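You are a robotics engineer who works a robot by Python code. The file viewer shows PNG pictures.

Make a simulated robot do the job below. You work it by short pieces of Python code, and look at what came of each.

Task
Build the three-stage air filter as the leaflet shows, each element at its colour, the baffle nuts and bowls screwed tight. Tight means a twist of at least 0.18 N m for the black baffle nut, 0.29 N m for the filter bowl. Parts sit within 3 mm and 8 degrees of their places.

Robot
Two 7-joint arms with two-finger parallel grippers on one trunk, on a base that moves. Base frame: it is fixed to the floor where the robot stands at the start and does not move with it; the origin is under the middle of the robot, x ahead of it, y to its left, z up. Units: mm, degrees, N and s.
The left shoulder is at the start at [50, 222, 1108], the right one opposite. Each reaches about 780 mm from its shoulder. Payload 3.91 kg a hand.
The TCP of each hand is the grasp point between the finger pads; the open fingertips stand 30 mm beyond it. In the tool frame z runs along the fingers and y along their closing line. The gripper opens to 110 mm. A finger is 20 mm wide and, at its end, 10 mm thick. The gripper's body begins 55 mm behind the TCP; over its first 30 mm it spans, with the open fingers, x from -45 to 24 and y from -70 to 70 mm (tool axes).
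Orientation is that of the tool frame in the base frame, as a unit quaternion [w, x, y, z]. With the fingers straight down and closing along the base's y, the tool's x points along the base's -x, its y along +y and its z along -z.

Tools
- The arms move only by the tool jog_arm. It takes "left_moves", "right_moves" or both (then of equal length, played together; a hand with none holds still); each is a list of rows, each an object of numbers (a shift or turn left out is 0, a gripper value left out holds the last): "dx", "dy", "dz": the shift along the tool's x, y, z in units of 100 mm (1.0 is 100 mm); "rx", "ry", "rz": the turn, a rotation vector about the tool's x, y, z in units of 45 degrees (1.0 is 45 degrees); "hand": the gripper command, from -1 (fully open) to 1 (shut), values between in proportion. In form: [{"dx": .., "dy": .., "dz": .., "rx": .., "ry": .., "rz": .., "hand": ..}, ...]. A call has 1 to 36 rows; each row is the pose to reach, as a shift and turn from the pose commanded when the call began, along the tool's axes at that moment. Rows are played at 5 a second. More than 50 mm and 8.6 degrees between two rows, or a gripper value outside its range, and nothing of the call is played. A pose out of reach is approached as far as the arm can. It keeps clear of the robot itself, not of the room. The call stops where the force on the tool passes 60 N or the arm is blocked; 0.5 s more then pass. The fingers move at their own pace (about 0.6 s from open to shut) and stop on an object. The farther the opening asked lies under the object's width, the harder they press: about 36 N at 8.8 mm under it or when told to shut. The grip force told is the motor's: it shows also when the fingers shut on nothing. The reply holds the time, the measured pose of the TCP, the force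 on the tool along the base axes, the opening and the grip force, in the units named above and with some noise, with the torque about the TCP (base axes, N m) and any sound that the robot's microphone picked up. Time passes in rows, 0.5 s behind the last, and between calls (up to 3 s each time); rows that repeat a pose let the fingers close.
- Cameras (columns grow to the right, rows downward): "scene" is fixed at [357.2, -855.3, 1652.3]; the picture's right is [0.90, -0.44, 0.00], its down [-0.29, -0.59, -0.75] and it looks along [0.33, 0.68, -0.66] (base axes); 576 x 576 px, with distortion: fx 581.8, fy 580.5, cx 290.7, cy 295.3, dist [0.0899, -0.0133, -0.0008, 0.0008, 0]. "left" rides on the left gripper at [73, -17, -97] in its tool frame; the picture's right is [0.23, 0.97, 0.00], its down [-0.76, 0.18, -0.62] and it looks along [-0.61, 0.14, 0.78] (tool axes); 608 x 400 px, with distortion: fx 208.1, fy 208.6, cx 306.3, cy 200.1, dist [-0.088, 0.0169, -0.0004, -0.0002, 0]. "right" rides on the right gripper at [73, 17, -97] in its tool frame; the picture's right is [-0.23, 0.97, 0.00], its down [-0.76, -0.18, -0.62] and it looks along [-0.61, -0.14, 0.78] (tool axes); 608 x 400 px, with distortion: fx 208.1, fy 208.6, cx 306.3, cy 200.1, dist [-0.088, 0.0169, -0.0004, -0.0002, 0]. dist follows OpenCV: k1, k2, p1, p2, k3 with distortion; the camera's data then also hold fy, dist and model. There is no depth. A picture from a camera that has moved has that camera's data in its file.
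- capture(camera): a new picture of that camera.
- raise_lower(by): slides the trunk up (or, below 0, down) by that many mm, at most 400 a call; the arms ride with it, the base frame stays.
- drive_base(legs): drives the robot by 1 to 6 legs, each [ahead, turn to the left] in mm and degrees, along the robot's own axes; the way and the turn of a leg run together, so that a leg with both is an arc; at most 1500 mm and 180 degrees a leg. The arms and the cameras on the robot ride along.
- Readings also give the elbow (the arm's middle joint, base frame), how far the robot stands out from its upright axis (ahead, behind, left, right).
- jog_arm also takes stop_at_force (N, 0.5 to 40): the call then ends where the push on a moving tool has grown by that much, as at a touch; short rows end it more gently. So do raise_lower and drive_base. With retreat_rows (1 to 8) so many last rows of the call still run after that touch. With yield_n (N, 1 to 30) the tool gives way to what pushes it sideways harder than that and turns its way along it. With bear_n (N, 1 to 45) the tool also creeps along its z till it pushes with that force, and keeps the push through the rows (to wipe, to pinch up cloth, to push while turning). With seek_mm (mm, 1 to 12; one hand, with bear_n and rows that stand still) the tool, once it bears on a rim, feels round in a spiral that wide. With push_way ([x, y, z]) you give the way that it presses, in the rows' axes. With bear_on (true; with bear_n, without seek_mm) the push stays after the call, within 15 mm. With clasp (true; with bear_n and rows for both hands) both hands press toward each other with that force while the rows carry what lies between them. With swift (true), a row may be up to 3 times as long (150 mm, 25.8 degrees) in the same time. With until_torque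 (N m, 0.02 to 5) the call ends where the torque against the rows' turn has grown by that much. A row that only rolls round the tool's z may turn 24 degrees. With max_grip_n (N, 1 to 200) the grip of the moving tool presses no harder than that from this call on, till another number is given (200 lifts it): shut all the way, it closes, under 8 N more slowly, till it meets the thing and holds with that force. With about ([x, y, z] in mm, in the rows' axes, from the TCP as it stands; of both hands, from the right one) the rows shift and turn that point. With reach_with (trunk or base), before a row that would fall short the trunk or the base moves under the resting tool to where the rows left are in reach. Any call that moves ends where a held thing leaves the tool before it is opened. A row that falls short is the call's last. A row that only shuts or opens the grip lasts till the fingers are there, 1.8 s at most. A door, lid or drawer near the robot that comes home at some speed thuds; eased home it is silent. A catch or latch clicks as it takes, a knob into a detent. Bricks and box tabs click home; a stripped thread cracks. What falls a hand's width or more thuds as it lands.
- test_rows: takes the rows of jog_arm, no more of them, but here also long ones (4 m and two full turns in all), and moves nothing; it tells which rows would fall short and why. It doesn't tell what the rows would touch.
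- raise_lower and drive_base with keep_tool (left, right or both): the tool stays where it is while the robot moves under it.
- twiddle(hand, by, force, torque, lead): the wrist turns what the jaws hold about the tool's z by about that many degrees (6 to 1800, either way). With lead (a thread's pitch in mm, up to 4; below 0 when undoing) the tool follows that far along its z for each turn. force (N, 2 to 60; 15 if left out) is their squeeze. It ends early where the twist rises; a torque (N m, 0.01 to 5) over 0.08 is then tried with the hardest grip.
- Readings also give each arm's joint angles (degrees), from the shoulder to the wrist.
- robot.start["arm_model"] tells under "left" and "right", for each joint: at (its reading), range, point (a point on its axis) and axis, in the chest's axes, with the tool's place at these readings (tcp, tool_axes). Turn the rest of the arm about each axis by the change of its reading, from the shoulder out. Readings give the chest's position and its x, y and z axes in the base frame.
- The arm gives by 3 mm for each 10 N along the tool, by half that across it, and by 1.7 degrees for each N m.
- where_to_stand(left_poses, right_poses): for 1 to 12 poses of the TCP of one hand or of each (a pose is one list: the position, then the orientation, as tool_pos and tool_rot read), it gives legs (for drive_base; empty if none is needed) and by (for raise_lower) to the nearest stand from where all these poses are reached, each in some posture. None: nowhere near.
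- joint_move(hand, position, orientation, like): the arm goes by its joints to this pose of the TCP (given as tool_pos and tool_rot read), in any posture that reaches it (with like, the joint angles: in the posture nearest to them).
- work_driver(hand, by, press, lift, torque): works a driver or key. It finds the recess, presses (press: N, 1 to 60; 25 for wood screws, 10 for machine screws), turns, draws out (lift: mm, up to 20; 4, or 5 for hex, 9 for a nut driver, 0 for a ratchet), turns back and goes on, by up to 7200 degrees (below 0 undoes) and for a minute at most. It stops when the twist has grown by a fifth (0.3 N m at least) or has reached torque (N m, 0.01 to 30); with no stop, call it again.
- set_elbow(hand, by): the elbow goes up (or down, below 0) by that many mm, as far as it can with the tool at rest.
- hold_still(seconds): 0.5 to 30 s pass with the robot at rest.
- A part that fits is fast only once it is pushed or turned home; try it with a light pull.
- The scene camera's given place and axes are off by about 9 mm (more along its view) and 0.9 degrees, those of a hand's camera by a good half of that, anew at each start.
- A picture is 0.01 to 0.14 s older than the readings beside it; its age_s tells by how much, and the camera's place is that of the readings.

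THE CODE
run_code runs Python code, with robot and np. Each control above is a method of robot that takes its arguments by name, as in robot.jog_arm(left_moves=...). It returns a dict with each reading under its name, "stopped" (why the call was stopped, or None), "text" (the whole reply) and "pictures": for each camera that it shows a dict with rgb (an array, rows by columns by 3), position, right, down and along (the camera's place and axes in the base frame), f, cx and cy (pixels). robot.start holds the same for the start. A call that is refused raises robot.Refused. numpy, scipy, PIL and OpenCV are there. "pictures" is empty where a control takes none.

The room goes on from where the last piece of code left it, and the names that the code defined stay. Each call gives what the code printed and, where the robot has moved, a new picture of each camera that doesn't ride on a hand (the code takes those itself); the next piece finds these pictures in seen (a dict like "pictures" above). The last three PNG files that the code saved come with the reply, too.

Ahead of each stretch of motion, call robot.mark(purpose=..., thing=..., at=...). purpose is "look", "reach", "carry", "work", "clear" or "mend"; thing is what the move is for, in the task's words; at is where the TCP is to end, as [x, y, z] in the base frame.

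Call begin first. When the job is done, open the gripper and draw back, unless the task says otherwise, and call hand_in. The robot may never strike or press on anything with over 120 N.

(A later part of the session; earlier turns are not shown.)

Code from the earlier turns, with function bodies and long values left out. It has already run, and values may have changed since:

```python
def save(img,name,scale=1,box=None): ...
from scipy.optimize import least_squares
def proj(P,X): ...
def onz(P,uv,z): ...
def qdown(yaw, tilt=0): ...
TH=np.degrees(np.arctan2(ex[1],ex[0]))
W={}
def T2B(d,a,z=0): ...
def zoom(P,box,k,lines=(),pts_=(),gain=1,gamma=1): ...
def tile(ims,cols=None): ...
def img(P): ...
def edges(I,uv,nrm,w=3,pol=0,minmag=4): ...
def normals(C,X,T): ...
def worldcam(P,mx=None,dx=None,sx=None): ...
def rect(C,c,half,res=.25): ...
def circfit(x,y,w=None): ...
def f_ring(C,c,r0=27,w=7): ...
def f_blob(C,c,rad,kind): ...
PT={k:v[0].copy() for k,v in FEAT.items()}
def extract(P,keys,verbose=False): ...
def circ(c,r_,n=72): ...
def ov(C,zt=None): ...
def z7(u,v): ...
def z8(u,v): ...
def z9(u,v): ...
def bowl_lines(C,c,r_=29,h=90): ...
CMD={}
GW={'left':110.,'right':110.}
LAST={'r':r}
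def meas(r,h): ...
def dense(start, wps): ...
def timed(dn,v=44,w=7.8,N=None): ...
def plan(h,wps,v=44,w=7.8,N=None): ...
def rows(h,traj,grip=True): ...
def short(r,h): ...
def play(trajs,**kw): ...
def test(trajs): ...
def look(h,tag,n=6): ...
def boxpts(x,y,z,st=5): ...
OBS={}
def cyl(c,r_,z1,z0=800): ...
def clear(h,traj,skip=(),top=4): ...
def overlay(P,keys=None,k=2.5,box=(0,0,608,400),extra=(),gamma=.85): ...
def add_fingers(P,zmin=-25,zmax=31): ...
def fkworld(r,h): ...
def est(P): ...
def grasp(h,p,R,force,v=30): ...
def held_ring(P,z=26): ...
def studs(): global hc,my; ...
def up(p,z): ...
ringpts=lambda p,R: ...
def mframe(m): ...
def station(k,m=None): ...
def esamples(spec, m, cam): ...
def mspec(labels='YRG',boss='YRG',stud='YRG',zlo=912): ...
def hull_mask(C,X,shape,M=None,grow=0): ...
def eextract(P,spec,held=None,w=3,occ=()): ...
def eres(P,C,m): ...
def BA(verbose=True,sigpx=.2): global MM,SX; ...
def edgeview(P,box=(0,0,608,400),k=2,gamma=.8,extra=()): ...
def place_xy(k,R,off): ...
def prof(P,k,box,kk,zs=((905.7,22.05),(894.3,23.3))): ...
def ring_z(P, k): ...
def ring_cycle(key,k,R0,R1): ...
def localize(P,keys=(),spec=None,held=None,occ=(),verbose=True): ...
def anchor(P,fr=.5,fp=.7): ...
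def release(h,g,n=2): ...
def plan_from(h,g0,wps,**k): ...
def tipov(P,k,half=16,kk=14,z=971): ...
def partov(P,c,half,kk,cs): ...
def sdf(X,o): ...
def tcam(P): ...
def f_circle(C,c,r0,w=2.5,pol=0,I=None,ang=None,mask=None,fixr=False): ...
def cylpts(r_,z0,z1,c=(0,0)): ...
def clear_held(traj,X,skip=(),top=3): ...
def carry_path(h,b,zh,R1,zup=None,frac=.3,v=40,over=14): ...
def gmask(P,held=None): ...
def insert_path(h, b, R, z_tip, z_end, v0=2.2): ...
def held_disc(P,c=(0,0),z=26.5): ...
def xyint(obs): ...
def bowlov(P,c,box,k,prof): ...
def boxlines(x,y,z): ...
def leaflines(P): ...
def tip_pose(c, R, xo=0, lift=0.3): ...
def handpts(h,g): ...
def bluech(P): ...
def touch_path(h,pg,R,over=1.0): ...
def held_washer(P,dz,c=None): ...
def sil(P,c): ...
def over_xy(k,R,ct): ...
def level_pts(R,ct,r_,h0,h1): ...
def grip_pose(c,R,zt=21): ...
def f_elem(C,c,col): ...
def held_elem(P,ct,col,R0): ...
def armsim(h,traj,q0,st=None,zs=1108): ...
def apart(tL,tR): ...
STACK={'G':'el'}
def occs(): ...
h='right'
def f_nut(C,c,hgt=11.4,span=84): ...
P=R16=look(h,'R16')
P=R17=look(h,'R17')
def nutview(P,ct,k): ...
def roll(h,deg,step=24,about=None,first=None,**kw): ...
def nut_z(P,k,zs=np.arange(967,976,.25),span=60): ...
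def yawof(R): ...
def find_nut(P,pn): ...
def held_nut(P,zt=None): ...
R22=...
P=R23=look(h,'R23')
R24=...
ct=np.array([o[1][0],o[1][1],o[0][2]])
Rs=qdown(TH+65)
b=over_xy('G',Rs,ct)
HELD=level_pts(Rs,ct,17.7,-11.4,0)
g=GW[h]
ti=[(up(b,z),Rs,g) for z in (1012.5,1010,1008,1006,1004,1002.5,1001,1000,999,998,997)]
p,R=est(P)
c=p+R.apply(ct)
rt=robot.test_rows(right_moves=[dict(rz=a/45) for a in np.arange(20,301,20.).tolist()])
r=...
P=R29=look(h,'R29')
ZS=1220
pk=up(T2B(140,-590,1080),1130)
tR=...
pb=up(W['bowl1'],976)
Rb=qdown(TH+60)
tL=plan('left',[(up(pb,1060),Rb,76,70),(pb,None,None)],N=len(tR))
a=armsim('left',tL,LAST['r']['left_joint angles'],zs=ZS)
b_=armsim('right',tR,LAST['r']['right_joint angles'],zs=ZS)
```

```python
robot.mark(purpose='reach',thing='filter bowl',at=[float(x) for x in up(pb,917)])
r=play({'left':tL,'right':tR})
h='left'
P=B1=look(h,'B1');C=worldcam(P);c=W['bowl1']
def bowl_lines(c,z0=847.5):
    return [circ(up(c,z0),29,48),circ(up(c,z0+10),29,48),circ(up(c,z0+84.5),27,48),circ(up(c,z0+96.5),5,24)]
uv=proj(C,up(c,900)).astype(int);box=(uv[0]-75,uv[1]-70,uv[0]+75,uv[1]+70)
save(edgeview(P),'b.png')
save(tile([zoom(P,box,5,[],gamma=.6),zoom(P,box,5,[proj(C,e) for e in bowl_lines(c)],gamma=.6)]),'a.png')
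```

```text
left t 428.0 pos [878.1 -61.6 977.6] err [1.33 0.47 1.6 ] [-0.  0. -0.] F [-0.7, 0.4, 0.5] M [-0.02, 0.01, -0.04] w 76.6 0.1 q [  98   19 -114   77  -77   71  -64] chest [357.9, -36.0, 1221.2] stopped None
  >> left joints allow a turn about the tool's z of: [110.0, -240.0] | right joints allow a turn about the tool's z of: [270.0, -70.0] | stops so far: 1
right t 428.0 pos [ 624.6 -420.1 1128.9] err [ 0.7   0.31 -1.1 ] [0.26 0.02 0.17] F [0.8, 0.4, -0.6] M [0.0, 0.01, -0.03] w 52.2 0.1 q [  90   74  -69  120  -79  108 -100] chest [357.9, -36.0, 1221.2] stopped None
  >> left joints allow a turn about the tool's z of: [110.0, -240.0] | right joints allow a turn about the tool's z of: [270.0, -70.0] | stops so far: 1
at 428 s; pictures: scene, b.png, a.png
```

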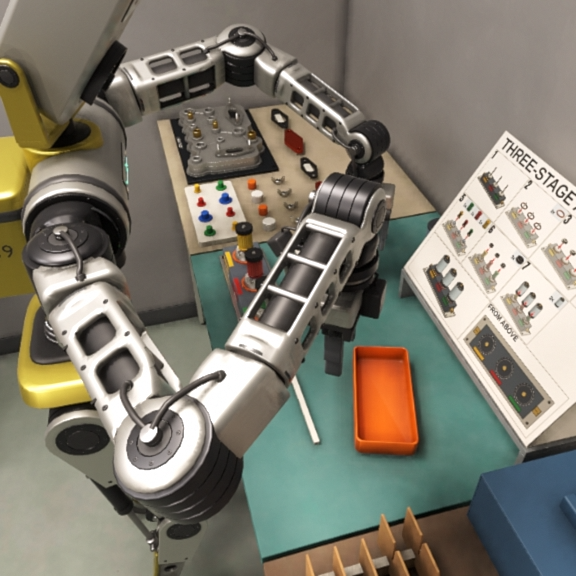

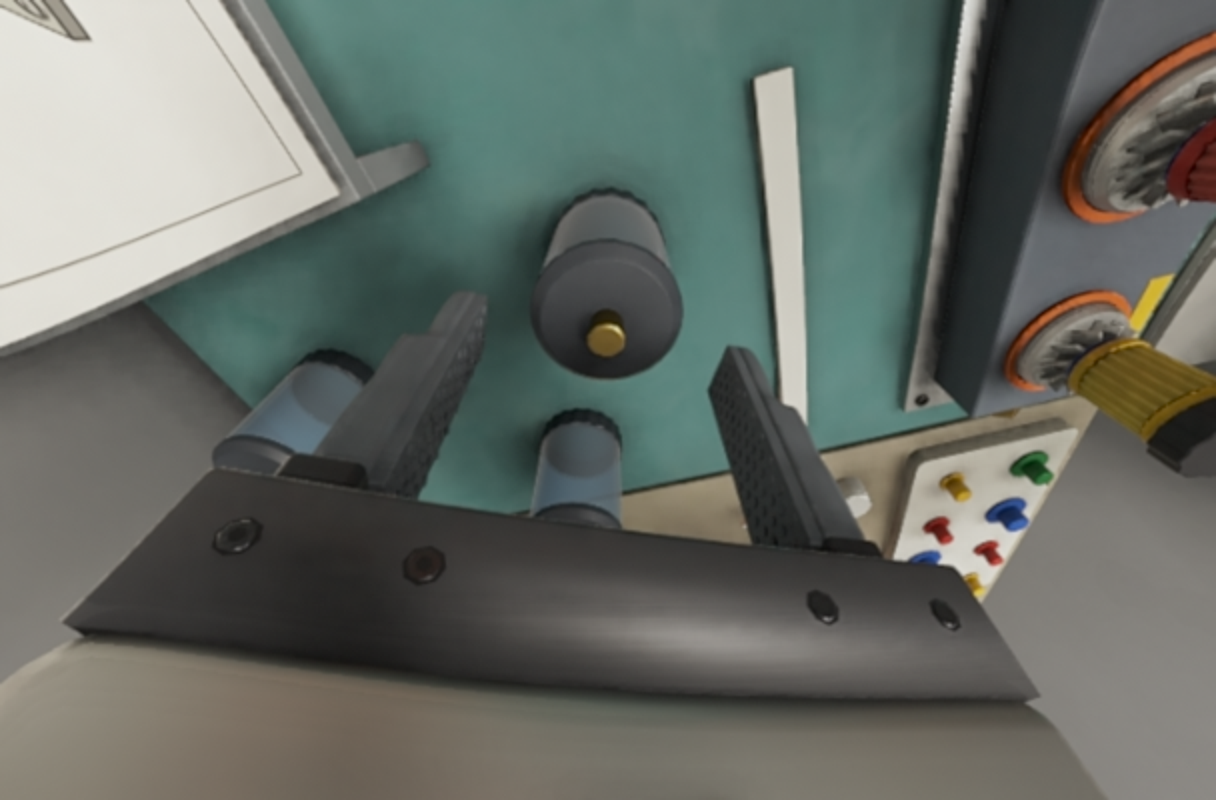

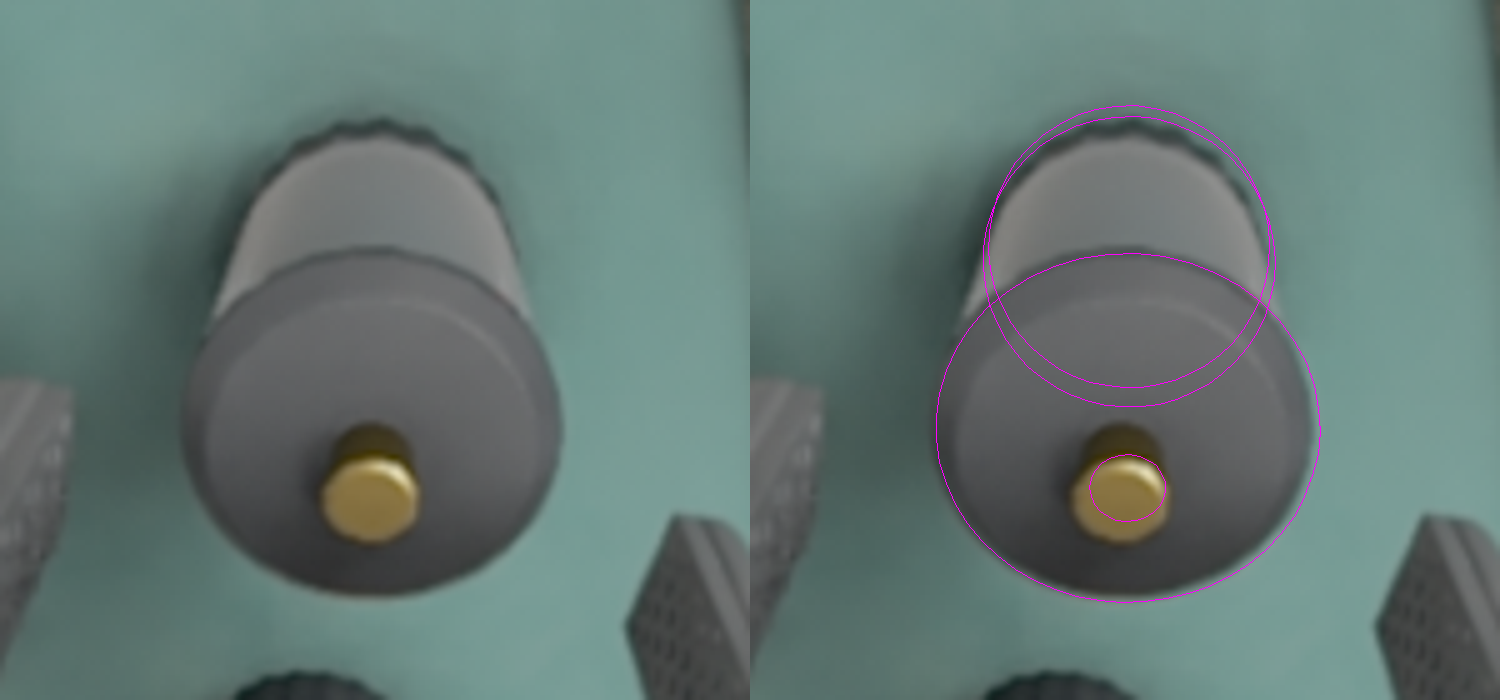

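```python
localize(P,['h4'],mspec('','YR','',zlo=960),None,occs())
def f_drain(Q,c,r0=6.2):
    C=worldcam(Q);I=img(C);return f_circle(C,c,r0,w=3,pol=-1,I=I[...,0]-I[...,2])
views=[B1,R16,R22,R24,R29,R17,R23]
ims=[]
for Q in views[:6]:
    C=worldcam(Q);uv=proj(C,up(c,900)).astype(int);box=(uv[0]-60,uv[1]-60,uv[0]+60,uv[1]+60)
    L=[circ(up(c,847.5),27.5,48),circ(up(c,857.5),27.5,48),circ(up(c,929),26.7,48),circ(up(c,935),23,48),circ(up(c,946),6.2,24)]
    ims.append(zoom(Q,box,4,[proj(C,e) for e in L],gamma=.6))
save(tile(ims,3),'a.png')
```

```text
loc B1 [-0.47 -0.26 -0.36  0.02 -0.01  0.06] sd [0.56 0.49 0.59] pts [0.1 0.1] est [878.02 -61.41 977.64] cmd [876.77 -62.07 976.  ]
   edges [(13, 0.23)]
at 428 s; pictures: a.png
```

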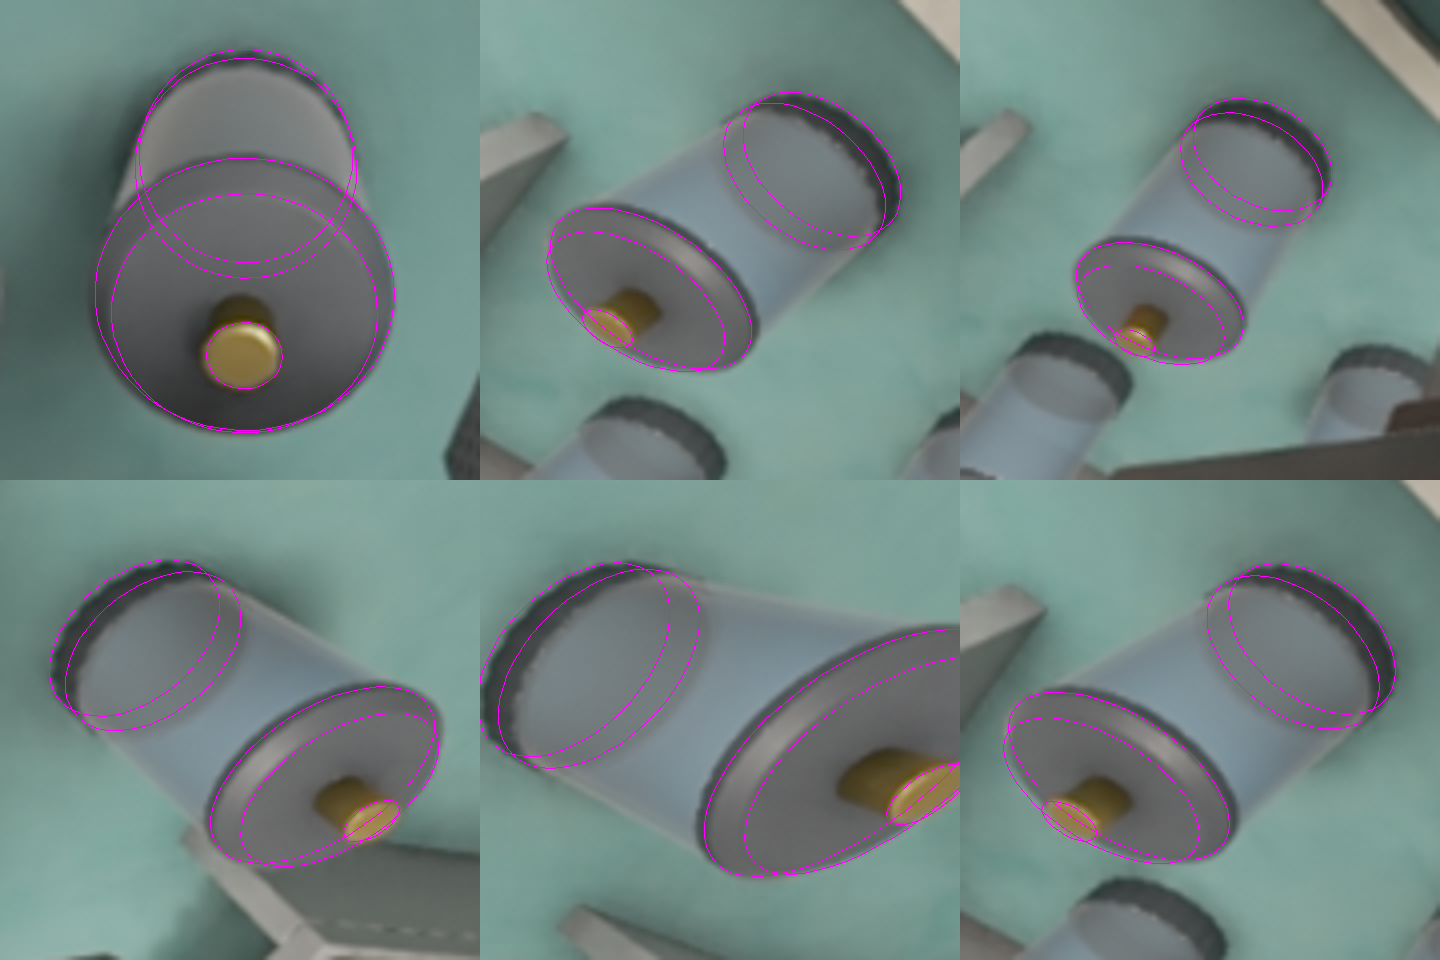

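```python
def f_bowl(P,c,z0=847.5,show=True,span=60):
    # c: rough centre; z0: height of the bowl's lower rim. Returns centres from the drain top, the cap edge and the collar's lower edge (world)
    C=worldcam(P);I=img(C);d=np.array(c)-C['position'];a0=np.degrees(np.arctan2(d[1],d[0]));out=[]
    try:dr=f_circle(C,up(c,z0+97.3),6.4,w=3,pol=-1,I=I[...,0]-I[...,2],ang=a0+np.arange(-110,111,5));out.append(dr[0])
    except Exception:dr=None;out.append(up(c,z0+97.3))
    cc=up(c,z0);th=np.radians(a0+180+np.arange(-span,span+.1,1.5))
    for it in range(3):
        X=np.c_[cc[0]+27.*np.cos(th),cc[1]+27.*np.sin(th),np.full(len(th),cc[2])];a,n=normals(C,X,np.c_[-np.sin(th),np.cos(th),0*th]);n*=np.sign(((a-proj(C,cc))*n).sum(1))[:,None]
        e,ok,_=edges(I[...,1],a,n,w=2.5,pol=1,minmag=2)
        if ok.sum()<8:break
        Y=onz(C,e[ok],cc[2])[:,:2];so=least_squares(lambda x:np.linalg.norm(Y-x,axis=1)-27.,cc[:2],loss='soft_l1');cc[:2]=so.x
    out.append(cc);p,R=est(P);print('drain',dr,'collar',cc,ok.sum(),'tool',[R.inv().apply(x-p) for x in out])
    if show:
        uv=proj(C,up(c,z0+55)).astype(int);box=(uv[0]-75,uv[1]-70,uv[0]+75,uv[1]+80)
        L=[circ(cc,27.,48),circ(up(out[0],z0+82),26.7,48),circ(up(out[0],z0+86.5),23,48),circ(out[0],6.4,24)]
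        save(tile([zoom(P,box,5,[],gamma=.6),zoom(P,box,5,[proj(C,e) for e in L],gamma=.6)]),'a.png')
    return out
o=f_bowl(P,c,show=False)
p,R=est(P);cb=up((o[0]+o[1]+c)/3,916);p0,R0=CMD[h]
pg=p0+(cb-p);print(cb,pg)
r=grasp(h,pg,R0,20)
P=B2=look(h,'B2');localize(P,['h4']);o=f_bowl(P,cb);save(edgeview(P),'b.png')
```

```text
drain (array([877.58, -61.81, 944.8 ]), 6.03, 0.03, 42) collar [877.27 -62.85 847.5 ] 78 tool [array([ 0.61,  0.09, 32.84]), array([  1.65,  -0.28, 130.14])]
[877.21 -62.25 916.  ] [875.96 -62.91 914.36]
left t 430.8 pos [876.3 -63.4 916. ] err [ 0.34 -0.49  1.64] [-0.    0.   -0.11] F [0.6, 0.6, -0.4] M [0.02, 0.03, -0.02] w 53.6 17.1 q [  92   17 -116   73  -80   66  -64] chest [357.8, -36.0, 1221.2] stopped None
  >> left joints allow a turn about the tool's z of: [100.0, -240.0] | stops so far: 1
loc B2 [-0.24 -0.07  0.05  0.    0.    0.01] sd [0.56 0.89 0.64] pts [ 0. -0.] est [877.06 -62.98 915.88] cmd [875.96 -62.91 914.36]
drain (array([878.41, -60.81, 944.8 ]), 6.21, 0.07, 35) collar [877.24 -62.71 847.5 ] 68 tool [array([ -2.55,   0.37, -28.92]), array([-0.28,  0.05, 68.38])]
at 431 s; pictures: scene, a.png, b.png
```

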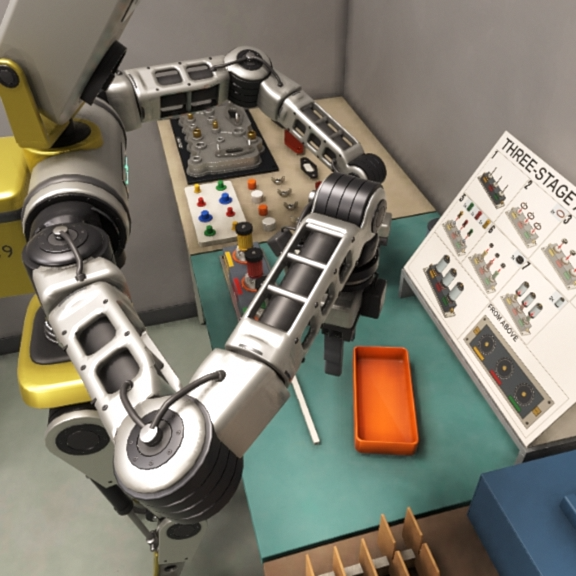

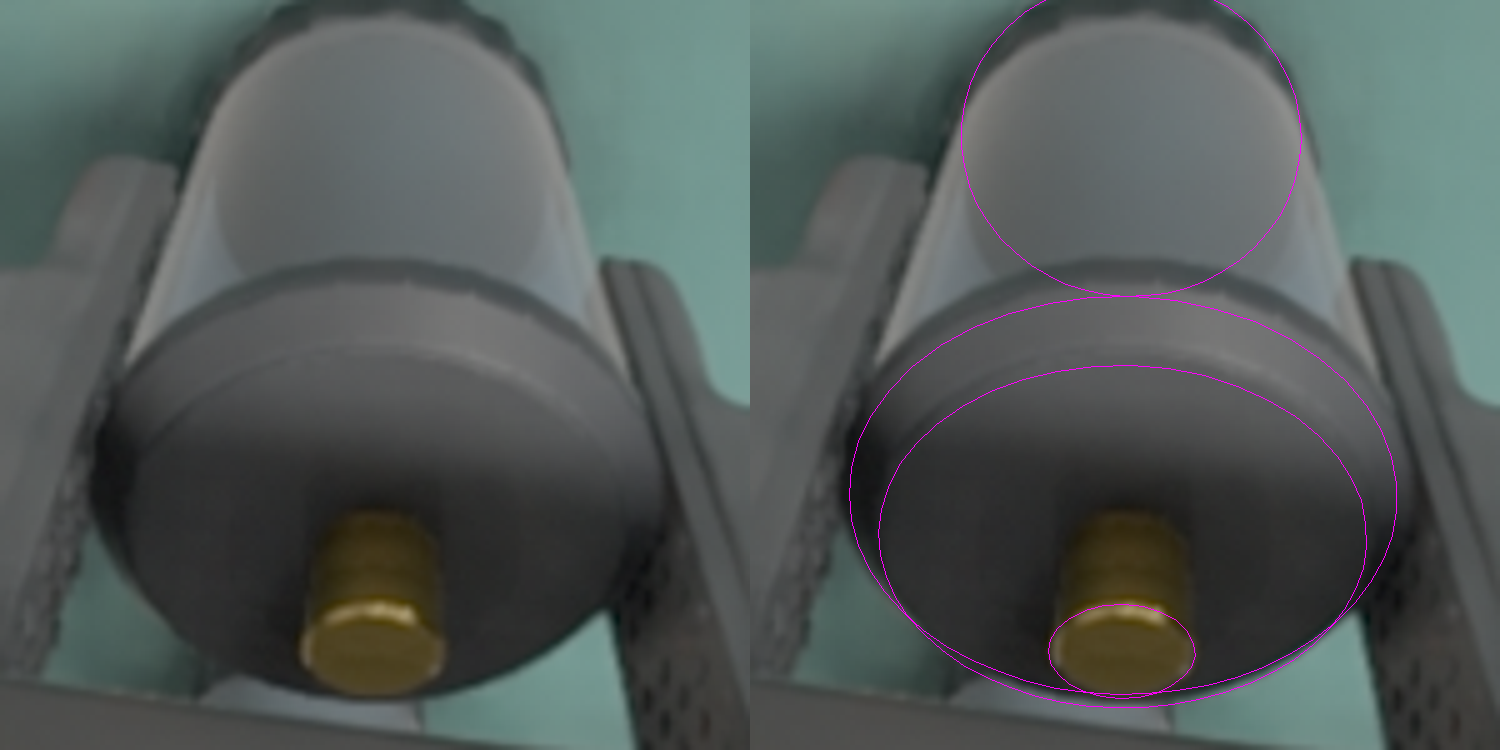

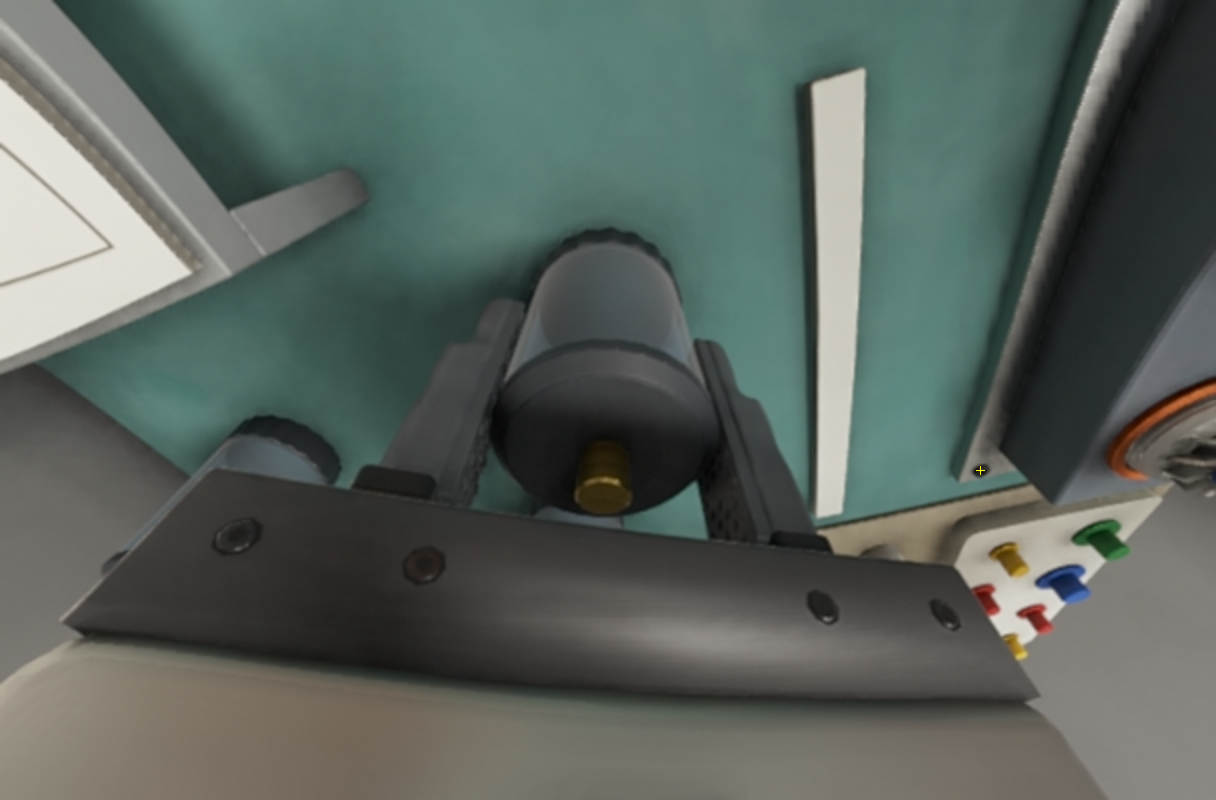

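```python
OBS.pop('bowl1');OBS.pop('bowl1d')
cbt=np.array([-.2,.05,68.4]);Rs=qdown(TH+75);b=over_xy('R',Rs,cbt);p0=CMD[h][0]
tt=plan(h,[(up(p0,1000),None,None,50),(up(.6*p0+.4*b,1066),None,None,45),(up(b,1066),Rs,None,15),(up(b,1050),None,None)],v=38)
HELD=np.vstack([level_pts(Rs,cbt,27.5,0,87),level_pts(Rs,cbt,7,87,100)])
print(len(tt));clear(h,tt);clear_held(tt,HELD);rt=test({h:tt})
if 'every row is in reach' in rt['text']:
    robot.mark(purpose='carry',thing='filter bowl',at=[float(x) for x in up(b,973)])
    r=play({h:tt})
    P=B3=look(h,'B3');C=worldcam(P)
    save(edgeview(P,extra=[circ(PT[k],4,12) for k in('h1','h2','h3','h4')]+[circ(up(station(k),972),3.3,24) for k in 'YRG']),'a.png')
```

```text
12
clear: studR/fingers 46, nutR/fingers 47, leaf/body 56, elR/fingers 59
held clear: studR 10, nutR 11, elR 23
test: 12 rows; every row is in reach
left t 433.7 pos [ 669.7  -20.3 1052.2] err [0.69 0.38 2.2 ] [-0.1  -0.06 -0.02] F [-0.2, 0.5, -0.2] M [-0.01, 0.02, 0.01] w 53.6 17.2 q [ 117   31 -112  130  -76   70  -10] chest [358.8, -35.5, 1221.0] stopped None
  >> left joints allow a turn about the tool's z of: [160.0, -210.0] | stops so far: 1
at 434 s; pictures: scene, a.png
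```

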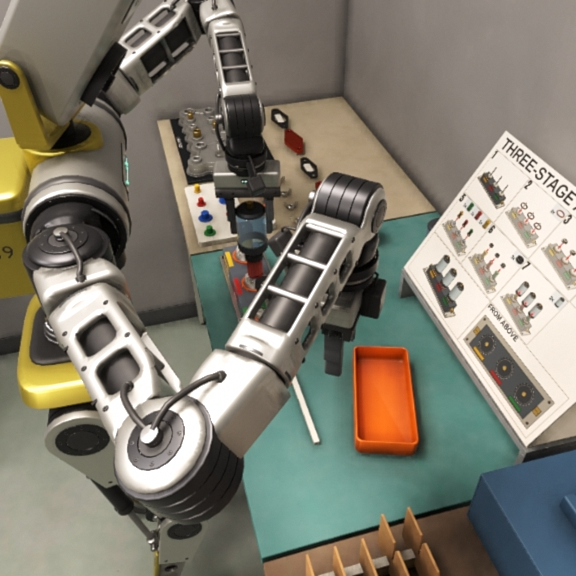

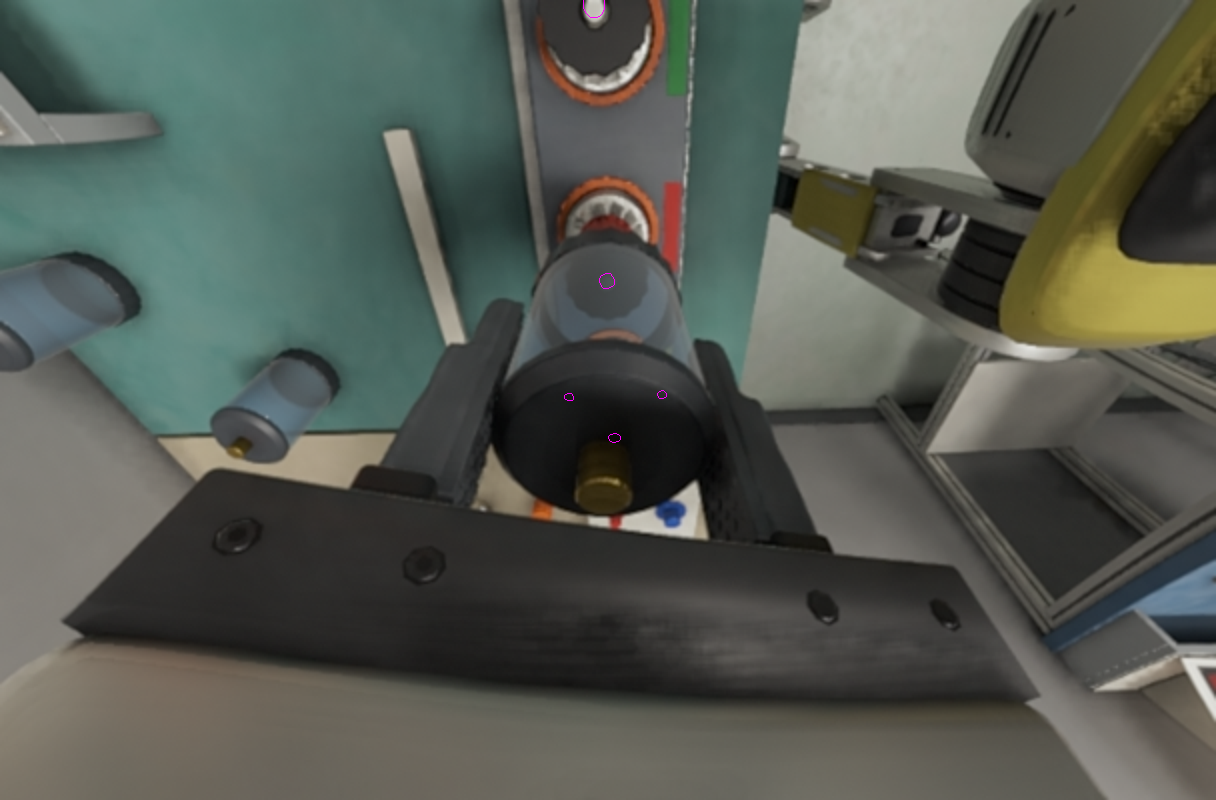

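```python
localize(P,[],mspec('RG','RG','',zlo=960),HELD,occs())
p,R=est(P);c=p+R.apply(cbt);print('rim',c,station('R'),np.degrees((R*Rs.inv()).as_rotvec()))
save(edgeview(P,(200,0,420,270),4),'b.png')
o=f_bowl(P,c,c[2],span=45)
```

```text
loc B3 [-0.42 -1.07  0.26 -0.02  0.01  0.02] sd [0.35 0.32 0.89] pts [] est [ 668.98  -20.33 1052.84] cmd [ 669.01  -20.68 1050.  ]
   edges [(7, 0.08), (8, 0.08), (17, 0.11)]
rim [669.1  -20.31 984.44] [669.05 -20.48   0.  ] [-0.16 -0.07 -0.04]
drain (array([ 669.43,  -18.45, 1081.74]), 6.24, 0.05, 32) collar [668.96 -20.13 984.44] 32 tool [array([ -1.83,   0.34, -28.9 ]), array([-0.31,  0.26, 68.4 ])]
at 434 s; pictures: b.png, a.png
```

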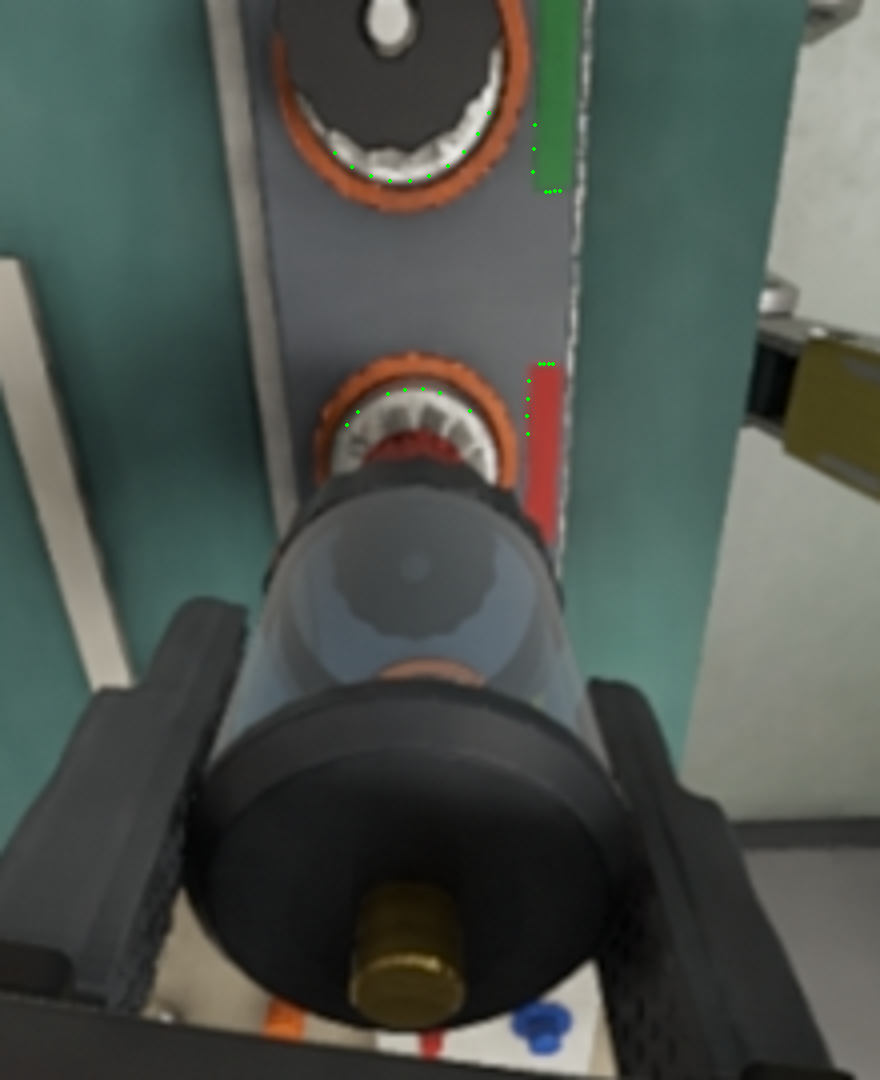

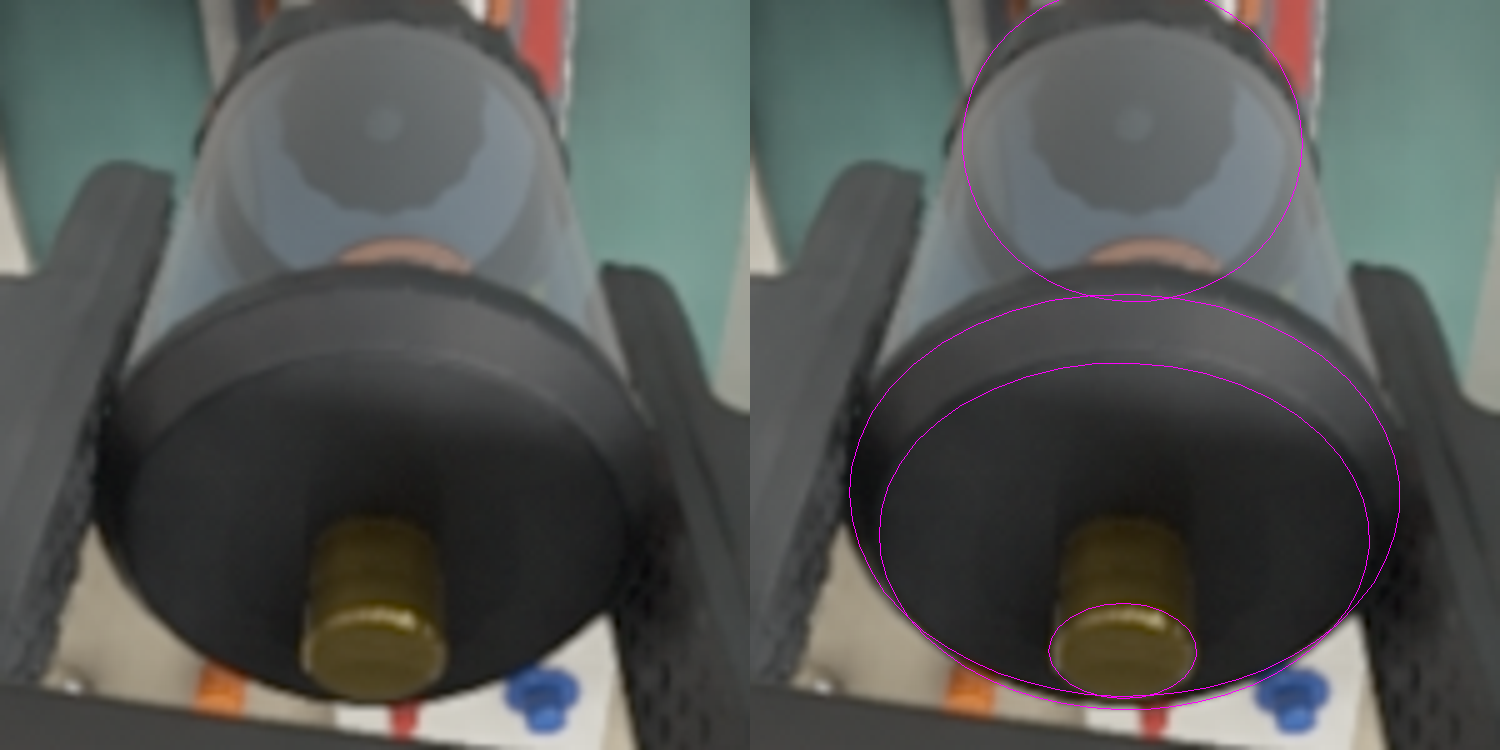

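```python
anchor(P,fp=.85)
g=GW[h]
ti=[(up(b,z),Rs,g) for z in list(np.linspace(1048,982,14))+[979,977,975.5,974,972.5,971,969.5,968,966.5]]
robot.mark(purpose='carry',thing='filter bowl',at=[float(x) for x in up(b,973)])
r=play({h:ti},stop_at_force=5)
P=B4=look(h,'B4');localize(P,[],mspec('RG','G','',zlo=960),HELD,occs())
p,R=est(P);c=p+R.apply(cbt);print('rim',c,station('R'),np.degrees((R*Rs.inv()).as_rotvec()))
save(edgeview(P,(200,0,420,270),4,extra=[circ(up(station('R'),898),27.5,48)]),'b.png')
```

```text
anchor [-0.03  0.36  2.84] [-0.16 -0.07 -0.04]
left t 438.2 pos [669.2 -20.5 970.8] err [0.19 0.18 4.3 ] [0.04 0.16 0.04] F [-1.7, 1.7, 0.1] M [0.01, -0.02, 0.04] w 53.3 16.8 q [ 108   27 -120  128  -91   63   -5] chest [357.3, -34.7, 1218.5] stopped stopped in row 20 (left hand): the force on the tool changed by as much as was asked; the commanded pose now lies on the row's line, as far along as the tool got
  >> left joints allow a turn about the tool's z of: [160.0, -170.0] | stops so far: 1 | stopped in row 20 (left hand): the force on the tool changed by as much as was asked; the commanded pose now lies on the row's line, as far along as the tool got
loc B4 [-0.15 -1.17  0.26 -0.01  0.01 -0.01] sd [0.22 0.18 0.72] pts [] est [668.8  -21.24 971.62] cmd [669.2 -20.5 970.8]
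   edges [(8, 0.16), (8, 0.05), (10, 0.09)]
rim [668.71 -21.1  903.22] [669.05 -20.48   0.  ] [-0.06  0.11  0.01]
at 438 s; pictures: scene, b.png
```

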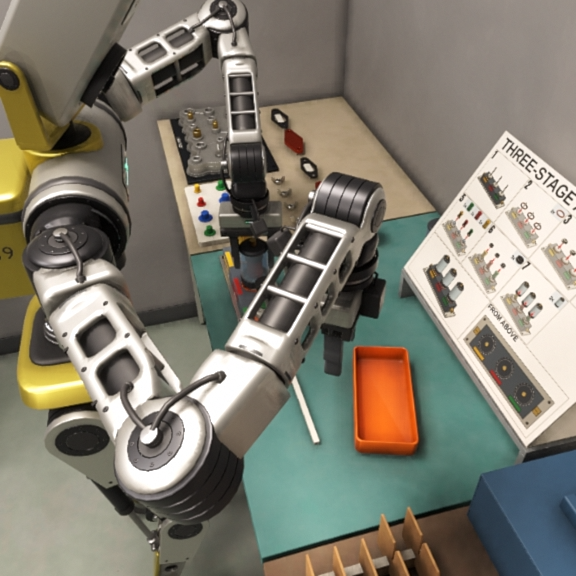

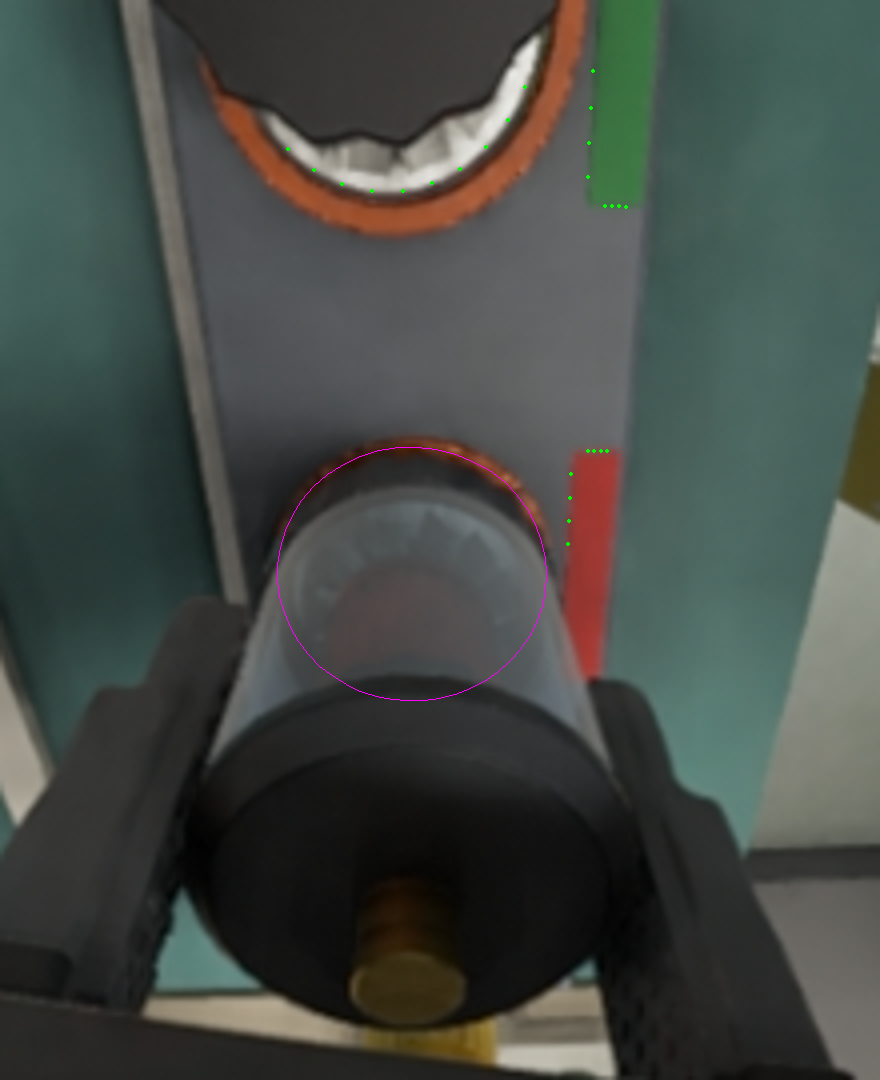

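```python
robot.mark(purpose='work',thing='filter bowl',at=[float(x) for x in up(station('R'),967)])
r=roll(h,152,23.5,about=cbt,bear_n=4,until_torque=0.25)
P=B5=look(h,'B5')
save(edgeview(P,extra=[circ(PT[k],4,12) for k in('h1','h2','h3','h4')]),'b.png')
```

```text
left t 440.3 pos [668.6 -21.8 971. ] err [0. 0. 0.] [0. 0. 0.] F [-5.2, -2.7, 1.8] M [0.05, 0.04, 0.05] w 53.5 21.0 q [ 106   28 -118  128  -92   65 -157] chest [356.3, -35.3, 1218.0] stopped None
  >> left joints allow a turn about the tool's z of: [10.0, -330.0] | stops so far: 1
dz [-0.6 -1.3  0.2] roll [  0.27  -0.05 151.99]
at 440 s; pictures: scene, b.png
```

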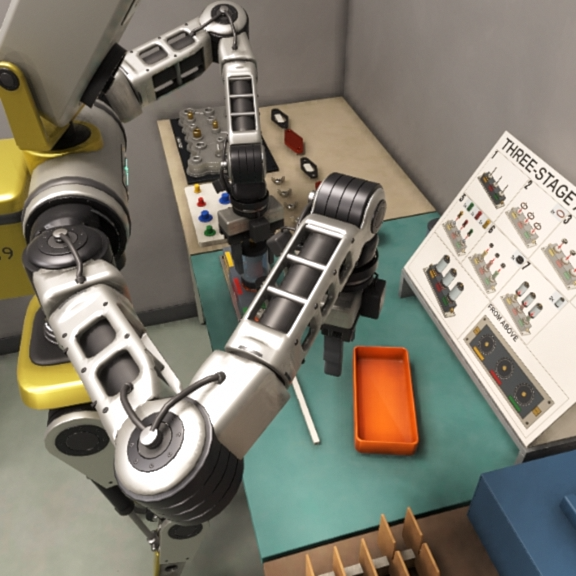

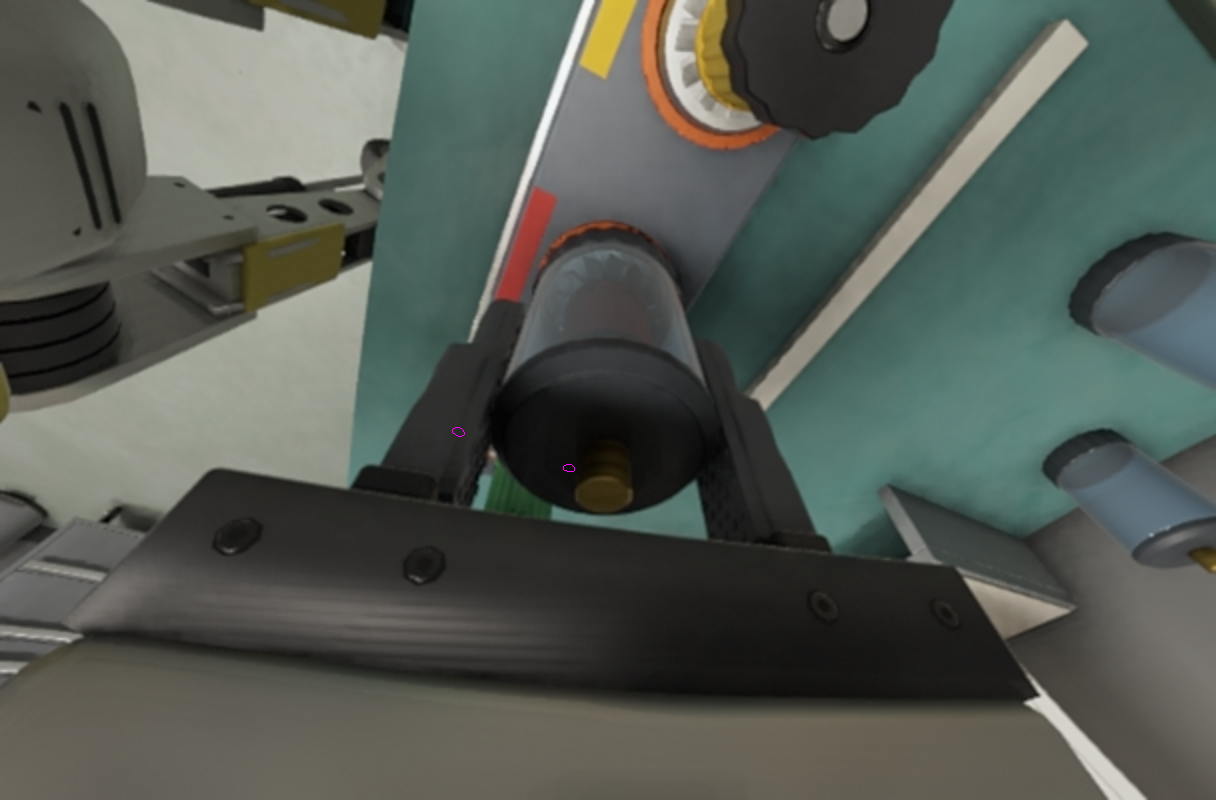

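```python
localize(P,[],mspec('RY','Y','',zlo=960),HELD,occs())
p,R=est(P);c=p+R.apply(cbt);print('rim',c,station('R'),R.apply([0,0,1]))
if np.linalg.norm((c-station('R'))[:2])<1.5 and c[2]<904.5:
    r=robot.twiddle(hand='left',by=1260,force=15,torque=0.42,lead=2.0);LAST['r']=r
    CMD[h]=meas(r,h);GW[h]=r['left_grip_width'];short(r,h)
    P=B6=look(h,'B6')
    save(edgeview(P,extra=[circ(PT[k],4,12) for k in('h1','h2','h3','h4')]),'b.png')
```

```text
loc B5 [ 1.13  1.49 -0.96  0.01 -0.01 -0.  ] sd [0.19 0.17 0.8 ] pts [] est [669.12 -19.8  970.54] cmd [668.6 -21.8 971. ]
   edges [(12, 0.06), (8, 0.16), (11, 0.07)]
rim [669.03 -20.14 902.14] [669.05 -20.48   0.  ] [-0. -0. -1.]
left t 490.8 pos [668.8 -21.4 966.7] err [0. 0. 0.] [0. 0. 0.] F [0.3, -0.2, 0.5] M [0.01, 0.05, -0.03] w 68.3 0.1 q [  74   34  -88  128 -104   94   36] chest [357.8, -35.1, 1219.4] stopped the twist at the wrist rose to the torque asked for
  >> stops so far: 1 | fingers rolled: 558.0 | strokes: 6 | stopped: the twist at the wrist rose to the torque asked for
at 491 s; pictures: scene, b.png
```

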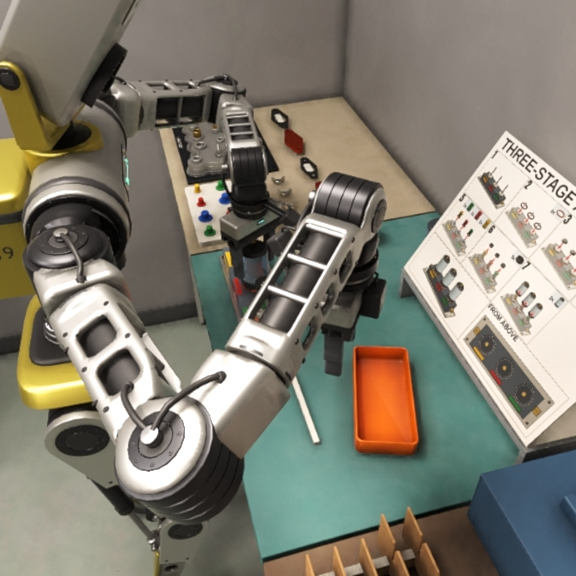

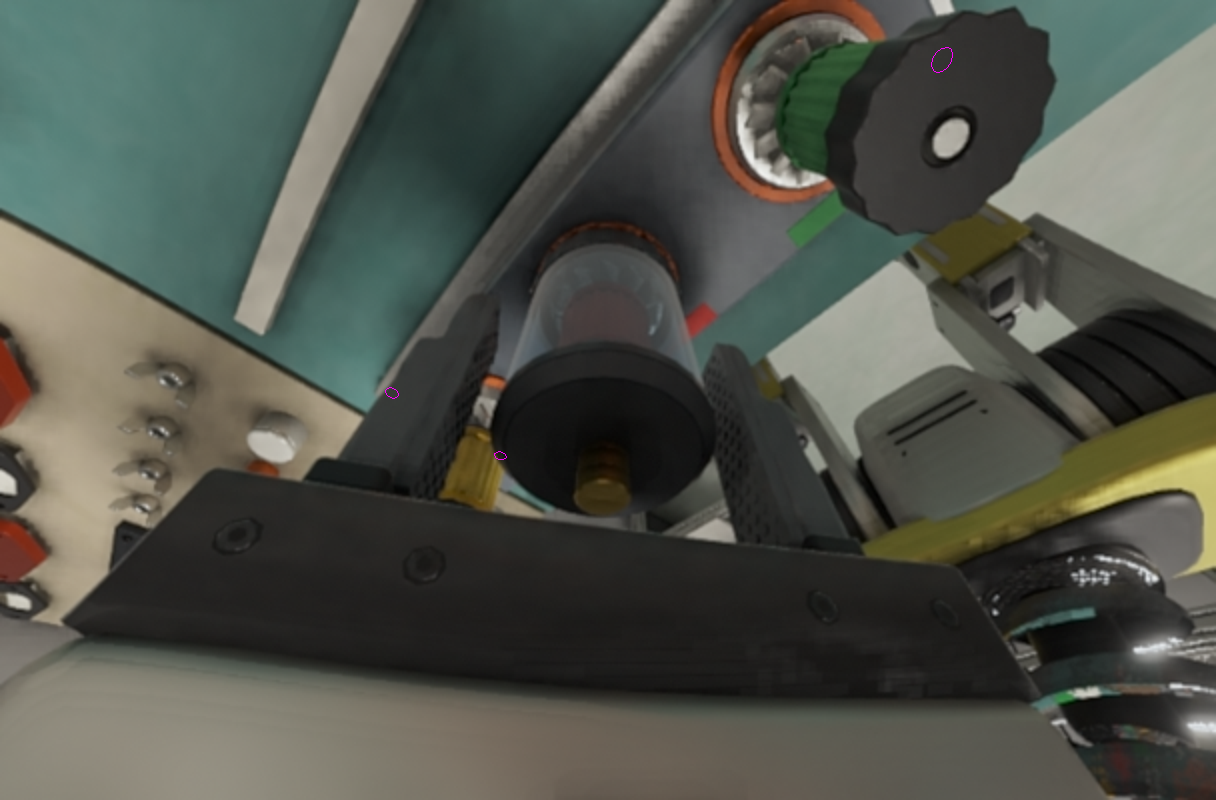

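```python
STACK['R']='bowl';OBS['bowlR']=cyl(station('R'),28,987);OBS['bowlRd']=cyl(station('R'),7,1000)
localize(P,[],mspec('RG','G','',zlo=960),HELD,occs())
o=f_bowl(P,station('R'),899.3,span=45)
print(yawof(CMD[h][1])-TH,LAST['r']['left_elbow'],OBS['mani'])
def hidden(Cp,X):
    S=Cp+np.linspace(0,.985,200)[:,None]*(X-Cp)
    return [k for k,o in OBS.items() if k!='plate' and sdf(S,o).min()<2]
Cc=tcam(B3);print({k:Cc[k] for k in('position',)})
for k,yy in (('Y',30),('Y',75),('Y',150),('Y',180),('Y',200),('Y',220)):
  for z in(1050,971):
    R_=qdown(TH+yy);p_=up(station(k),z);out=[]
    for f in('h1','h2','h3','h4'):
        Xt=R_.inv().apply(PT[f]-p_);uv=proj(Cc,Xt);out.append((f,uv.round().astype(int).tolist(),hidden(p_+R_.apply(Cc['position']),PT[f])))
    print(k,yy,z,out)
```

```text
loc B6 [-0.12 -0.18 -1.74  0.01  0.01 -0.  ] sd [0.32 0.19 0.68] pts [] est [668.69 -21.46 965.82] cmd [668.8 -21.4 966.7]
   edges [(4, 0.23), (8, 0.2), (12, 0.6)]
drain (array([668.87, -21.31, 996.6 ]), 5.93, 0.03, 40) collar [668.52 -21.71 899.3 ] 37 tool [array([ -0.4 ,  -0.22, -30.77]), array([ 0.84,  0.24, 66.52])]
120.2468807082112 [729.8, 259.0, 1149.7] ('box', 71, 154, -325, -55, 895.5)
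{'position': array([ 68.42, -14.01, -86.43])}
Y 30 1050 [('h1', [92, -182], ['mani']), ('h2', [92, -33], ['mani', 'elG', 'nutG']), ('h3', [357, 117], ['mani']), ('h4', [315, 156], ['mani', 'nutY'])]
Y 30 971 [('h1', [-525, -1015], ['mani']), ('h2', [-69, -120], ['bossG', 'mani', 'discG', 'elG', 'nutG']), ('h3', [373, 140], ['mani']), ('h4', [318, 187], ['mani', 'elY', 'nutY'])]
Y 75 1050 [('h1', [373, -540], ['mani']), ('h2', [185, -513], ['mani']), ('h3', [333, 149], ['mani']), ('h4', [278, 151], ['mani'])]
Y 75 971 [('h1', [1499, -10747], ['mani']), ('h2', [-1636, -9509], ['mani']), ('h3', [340, 179], ['mani']), ('h4', [271, 181], ['mani', 'nutY'])]
Y 150 1050 [('h1', [492, 86], ['mani', 'discG', 'elG', 'nutG']), ('h2', [508, 6], ['mani']), ('h3', [272, 147], []), ('h4', [248, 90], [])]
Y 150 971 [('h1', [549, 101], ['bossG', 'mani', 'discG', 'elG', 'nutG', 'bowlR']), ('h2', [610, -22], ['mani']), ('h3', [263, 177], ['mani']), ('h4', [229, 107], [])]
Y 180 1050 [('h1', [444, 170], ['bossG', 'mani', 'discG', 'elG', 'nutG']), ('h2', [476, 123], ['mani']), ('h3', [254, 127], []), ('h4', [260, 61], [])]
Y 180 971 [('h1', [474, 201], ['bossG', 'mani', 'discG', 'elG', 'nutG', 'bowlR']), ('h2', [522, 146], ['mani']), ('h3', [239, 152], []), ('h4', [244, 68], [])]
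Y 200 1050 [('h1', [405, 205], ['bossG', 'mani', 'discG', 'elG', 'nutG', 'bowlR']), ('h2', [442, 173], ['mani']), ('h3', [248, 108], []), ('h4', [278, 46], [])]
Y 200 971 [('h1', [424, 238], ['bossG', 'mani', 'discG', 'elG', 'elR', 'nutR', 'nutG', 'bowlR']), ('h2', [472, 204], ['mani']), ('h3', [230, 129], []), ('h4', [267, 48], [])]
Y 220 1050 [('h1', [363, 226], ['bossG', 'mani', 'bowlR', 'bowlRd']), ('h2', [402, 206], ['mani']), ('h3', [248, 87], []), ('h4', [299, 40], [])]
Y 220 971 [('h1', [373, 260], ['studR', 'bossG', 'mani', 'elR', 'nutR', 'bowlR', 'bowlRd']), ('h2', [421, 240], ['mani']), ('h3', [229, 103], []), ('h4', [297, 39], [])]
at 491 s; pictures: a.png
```

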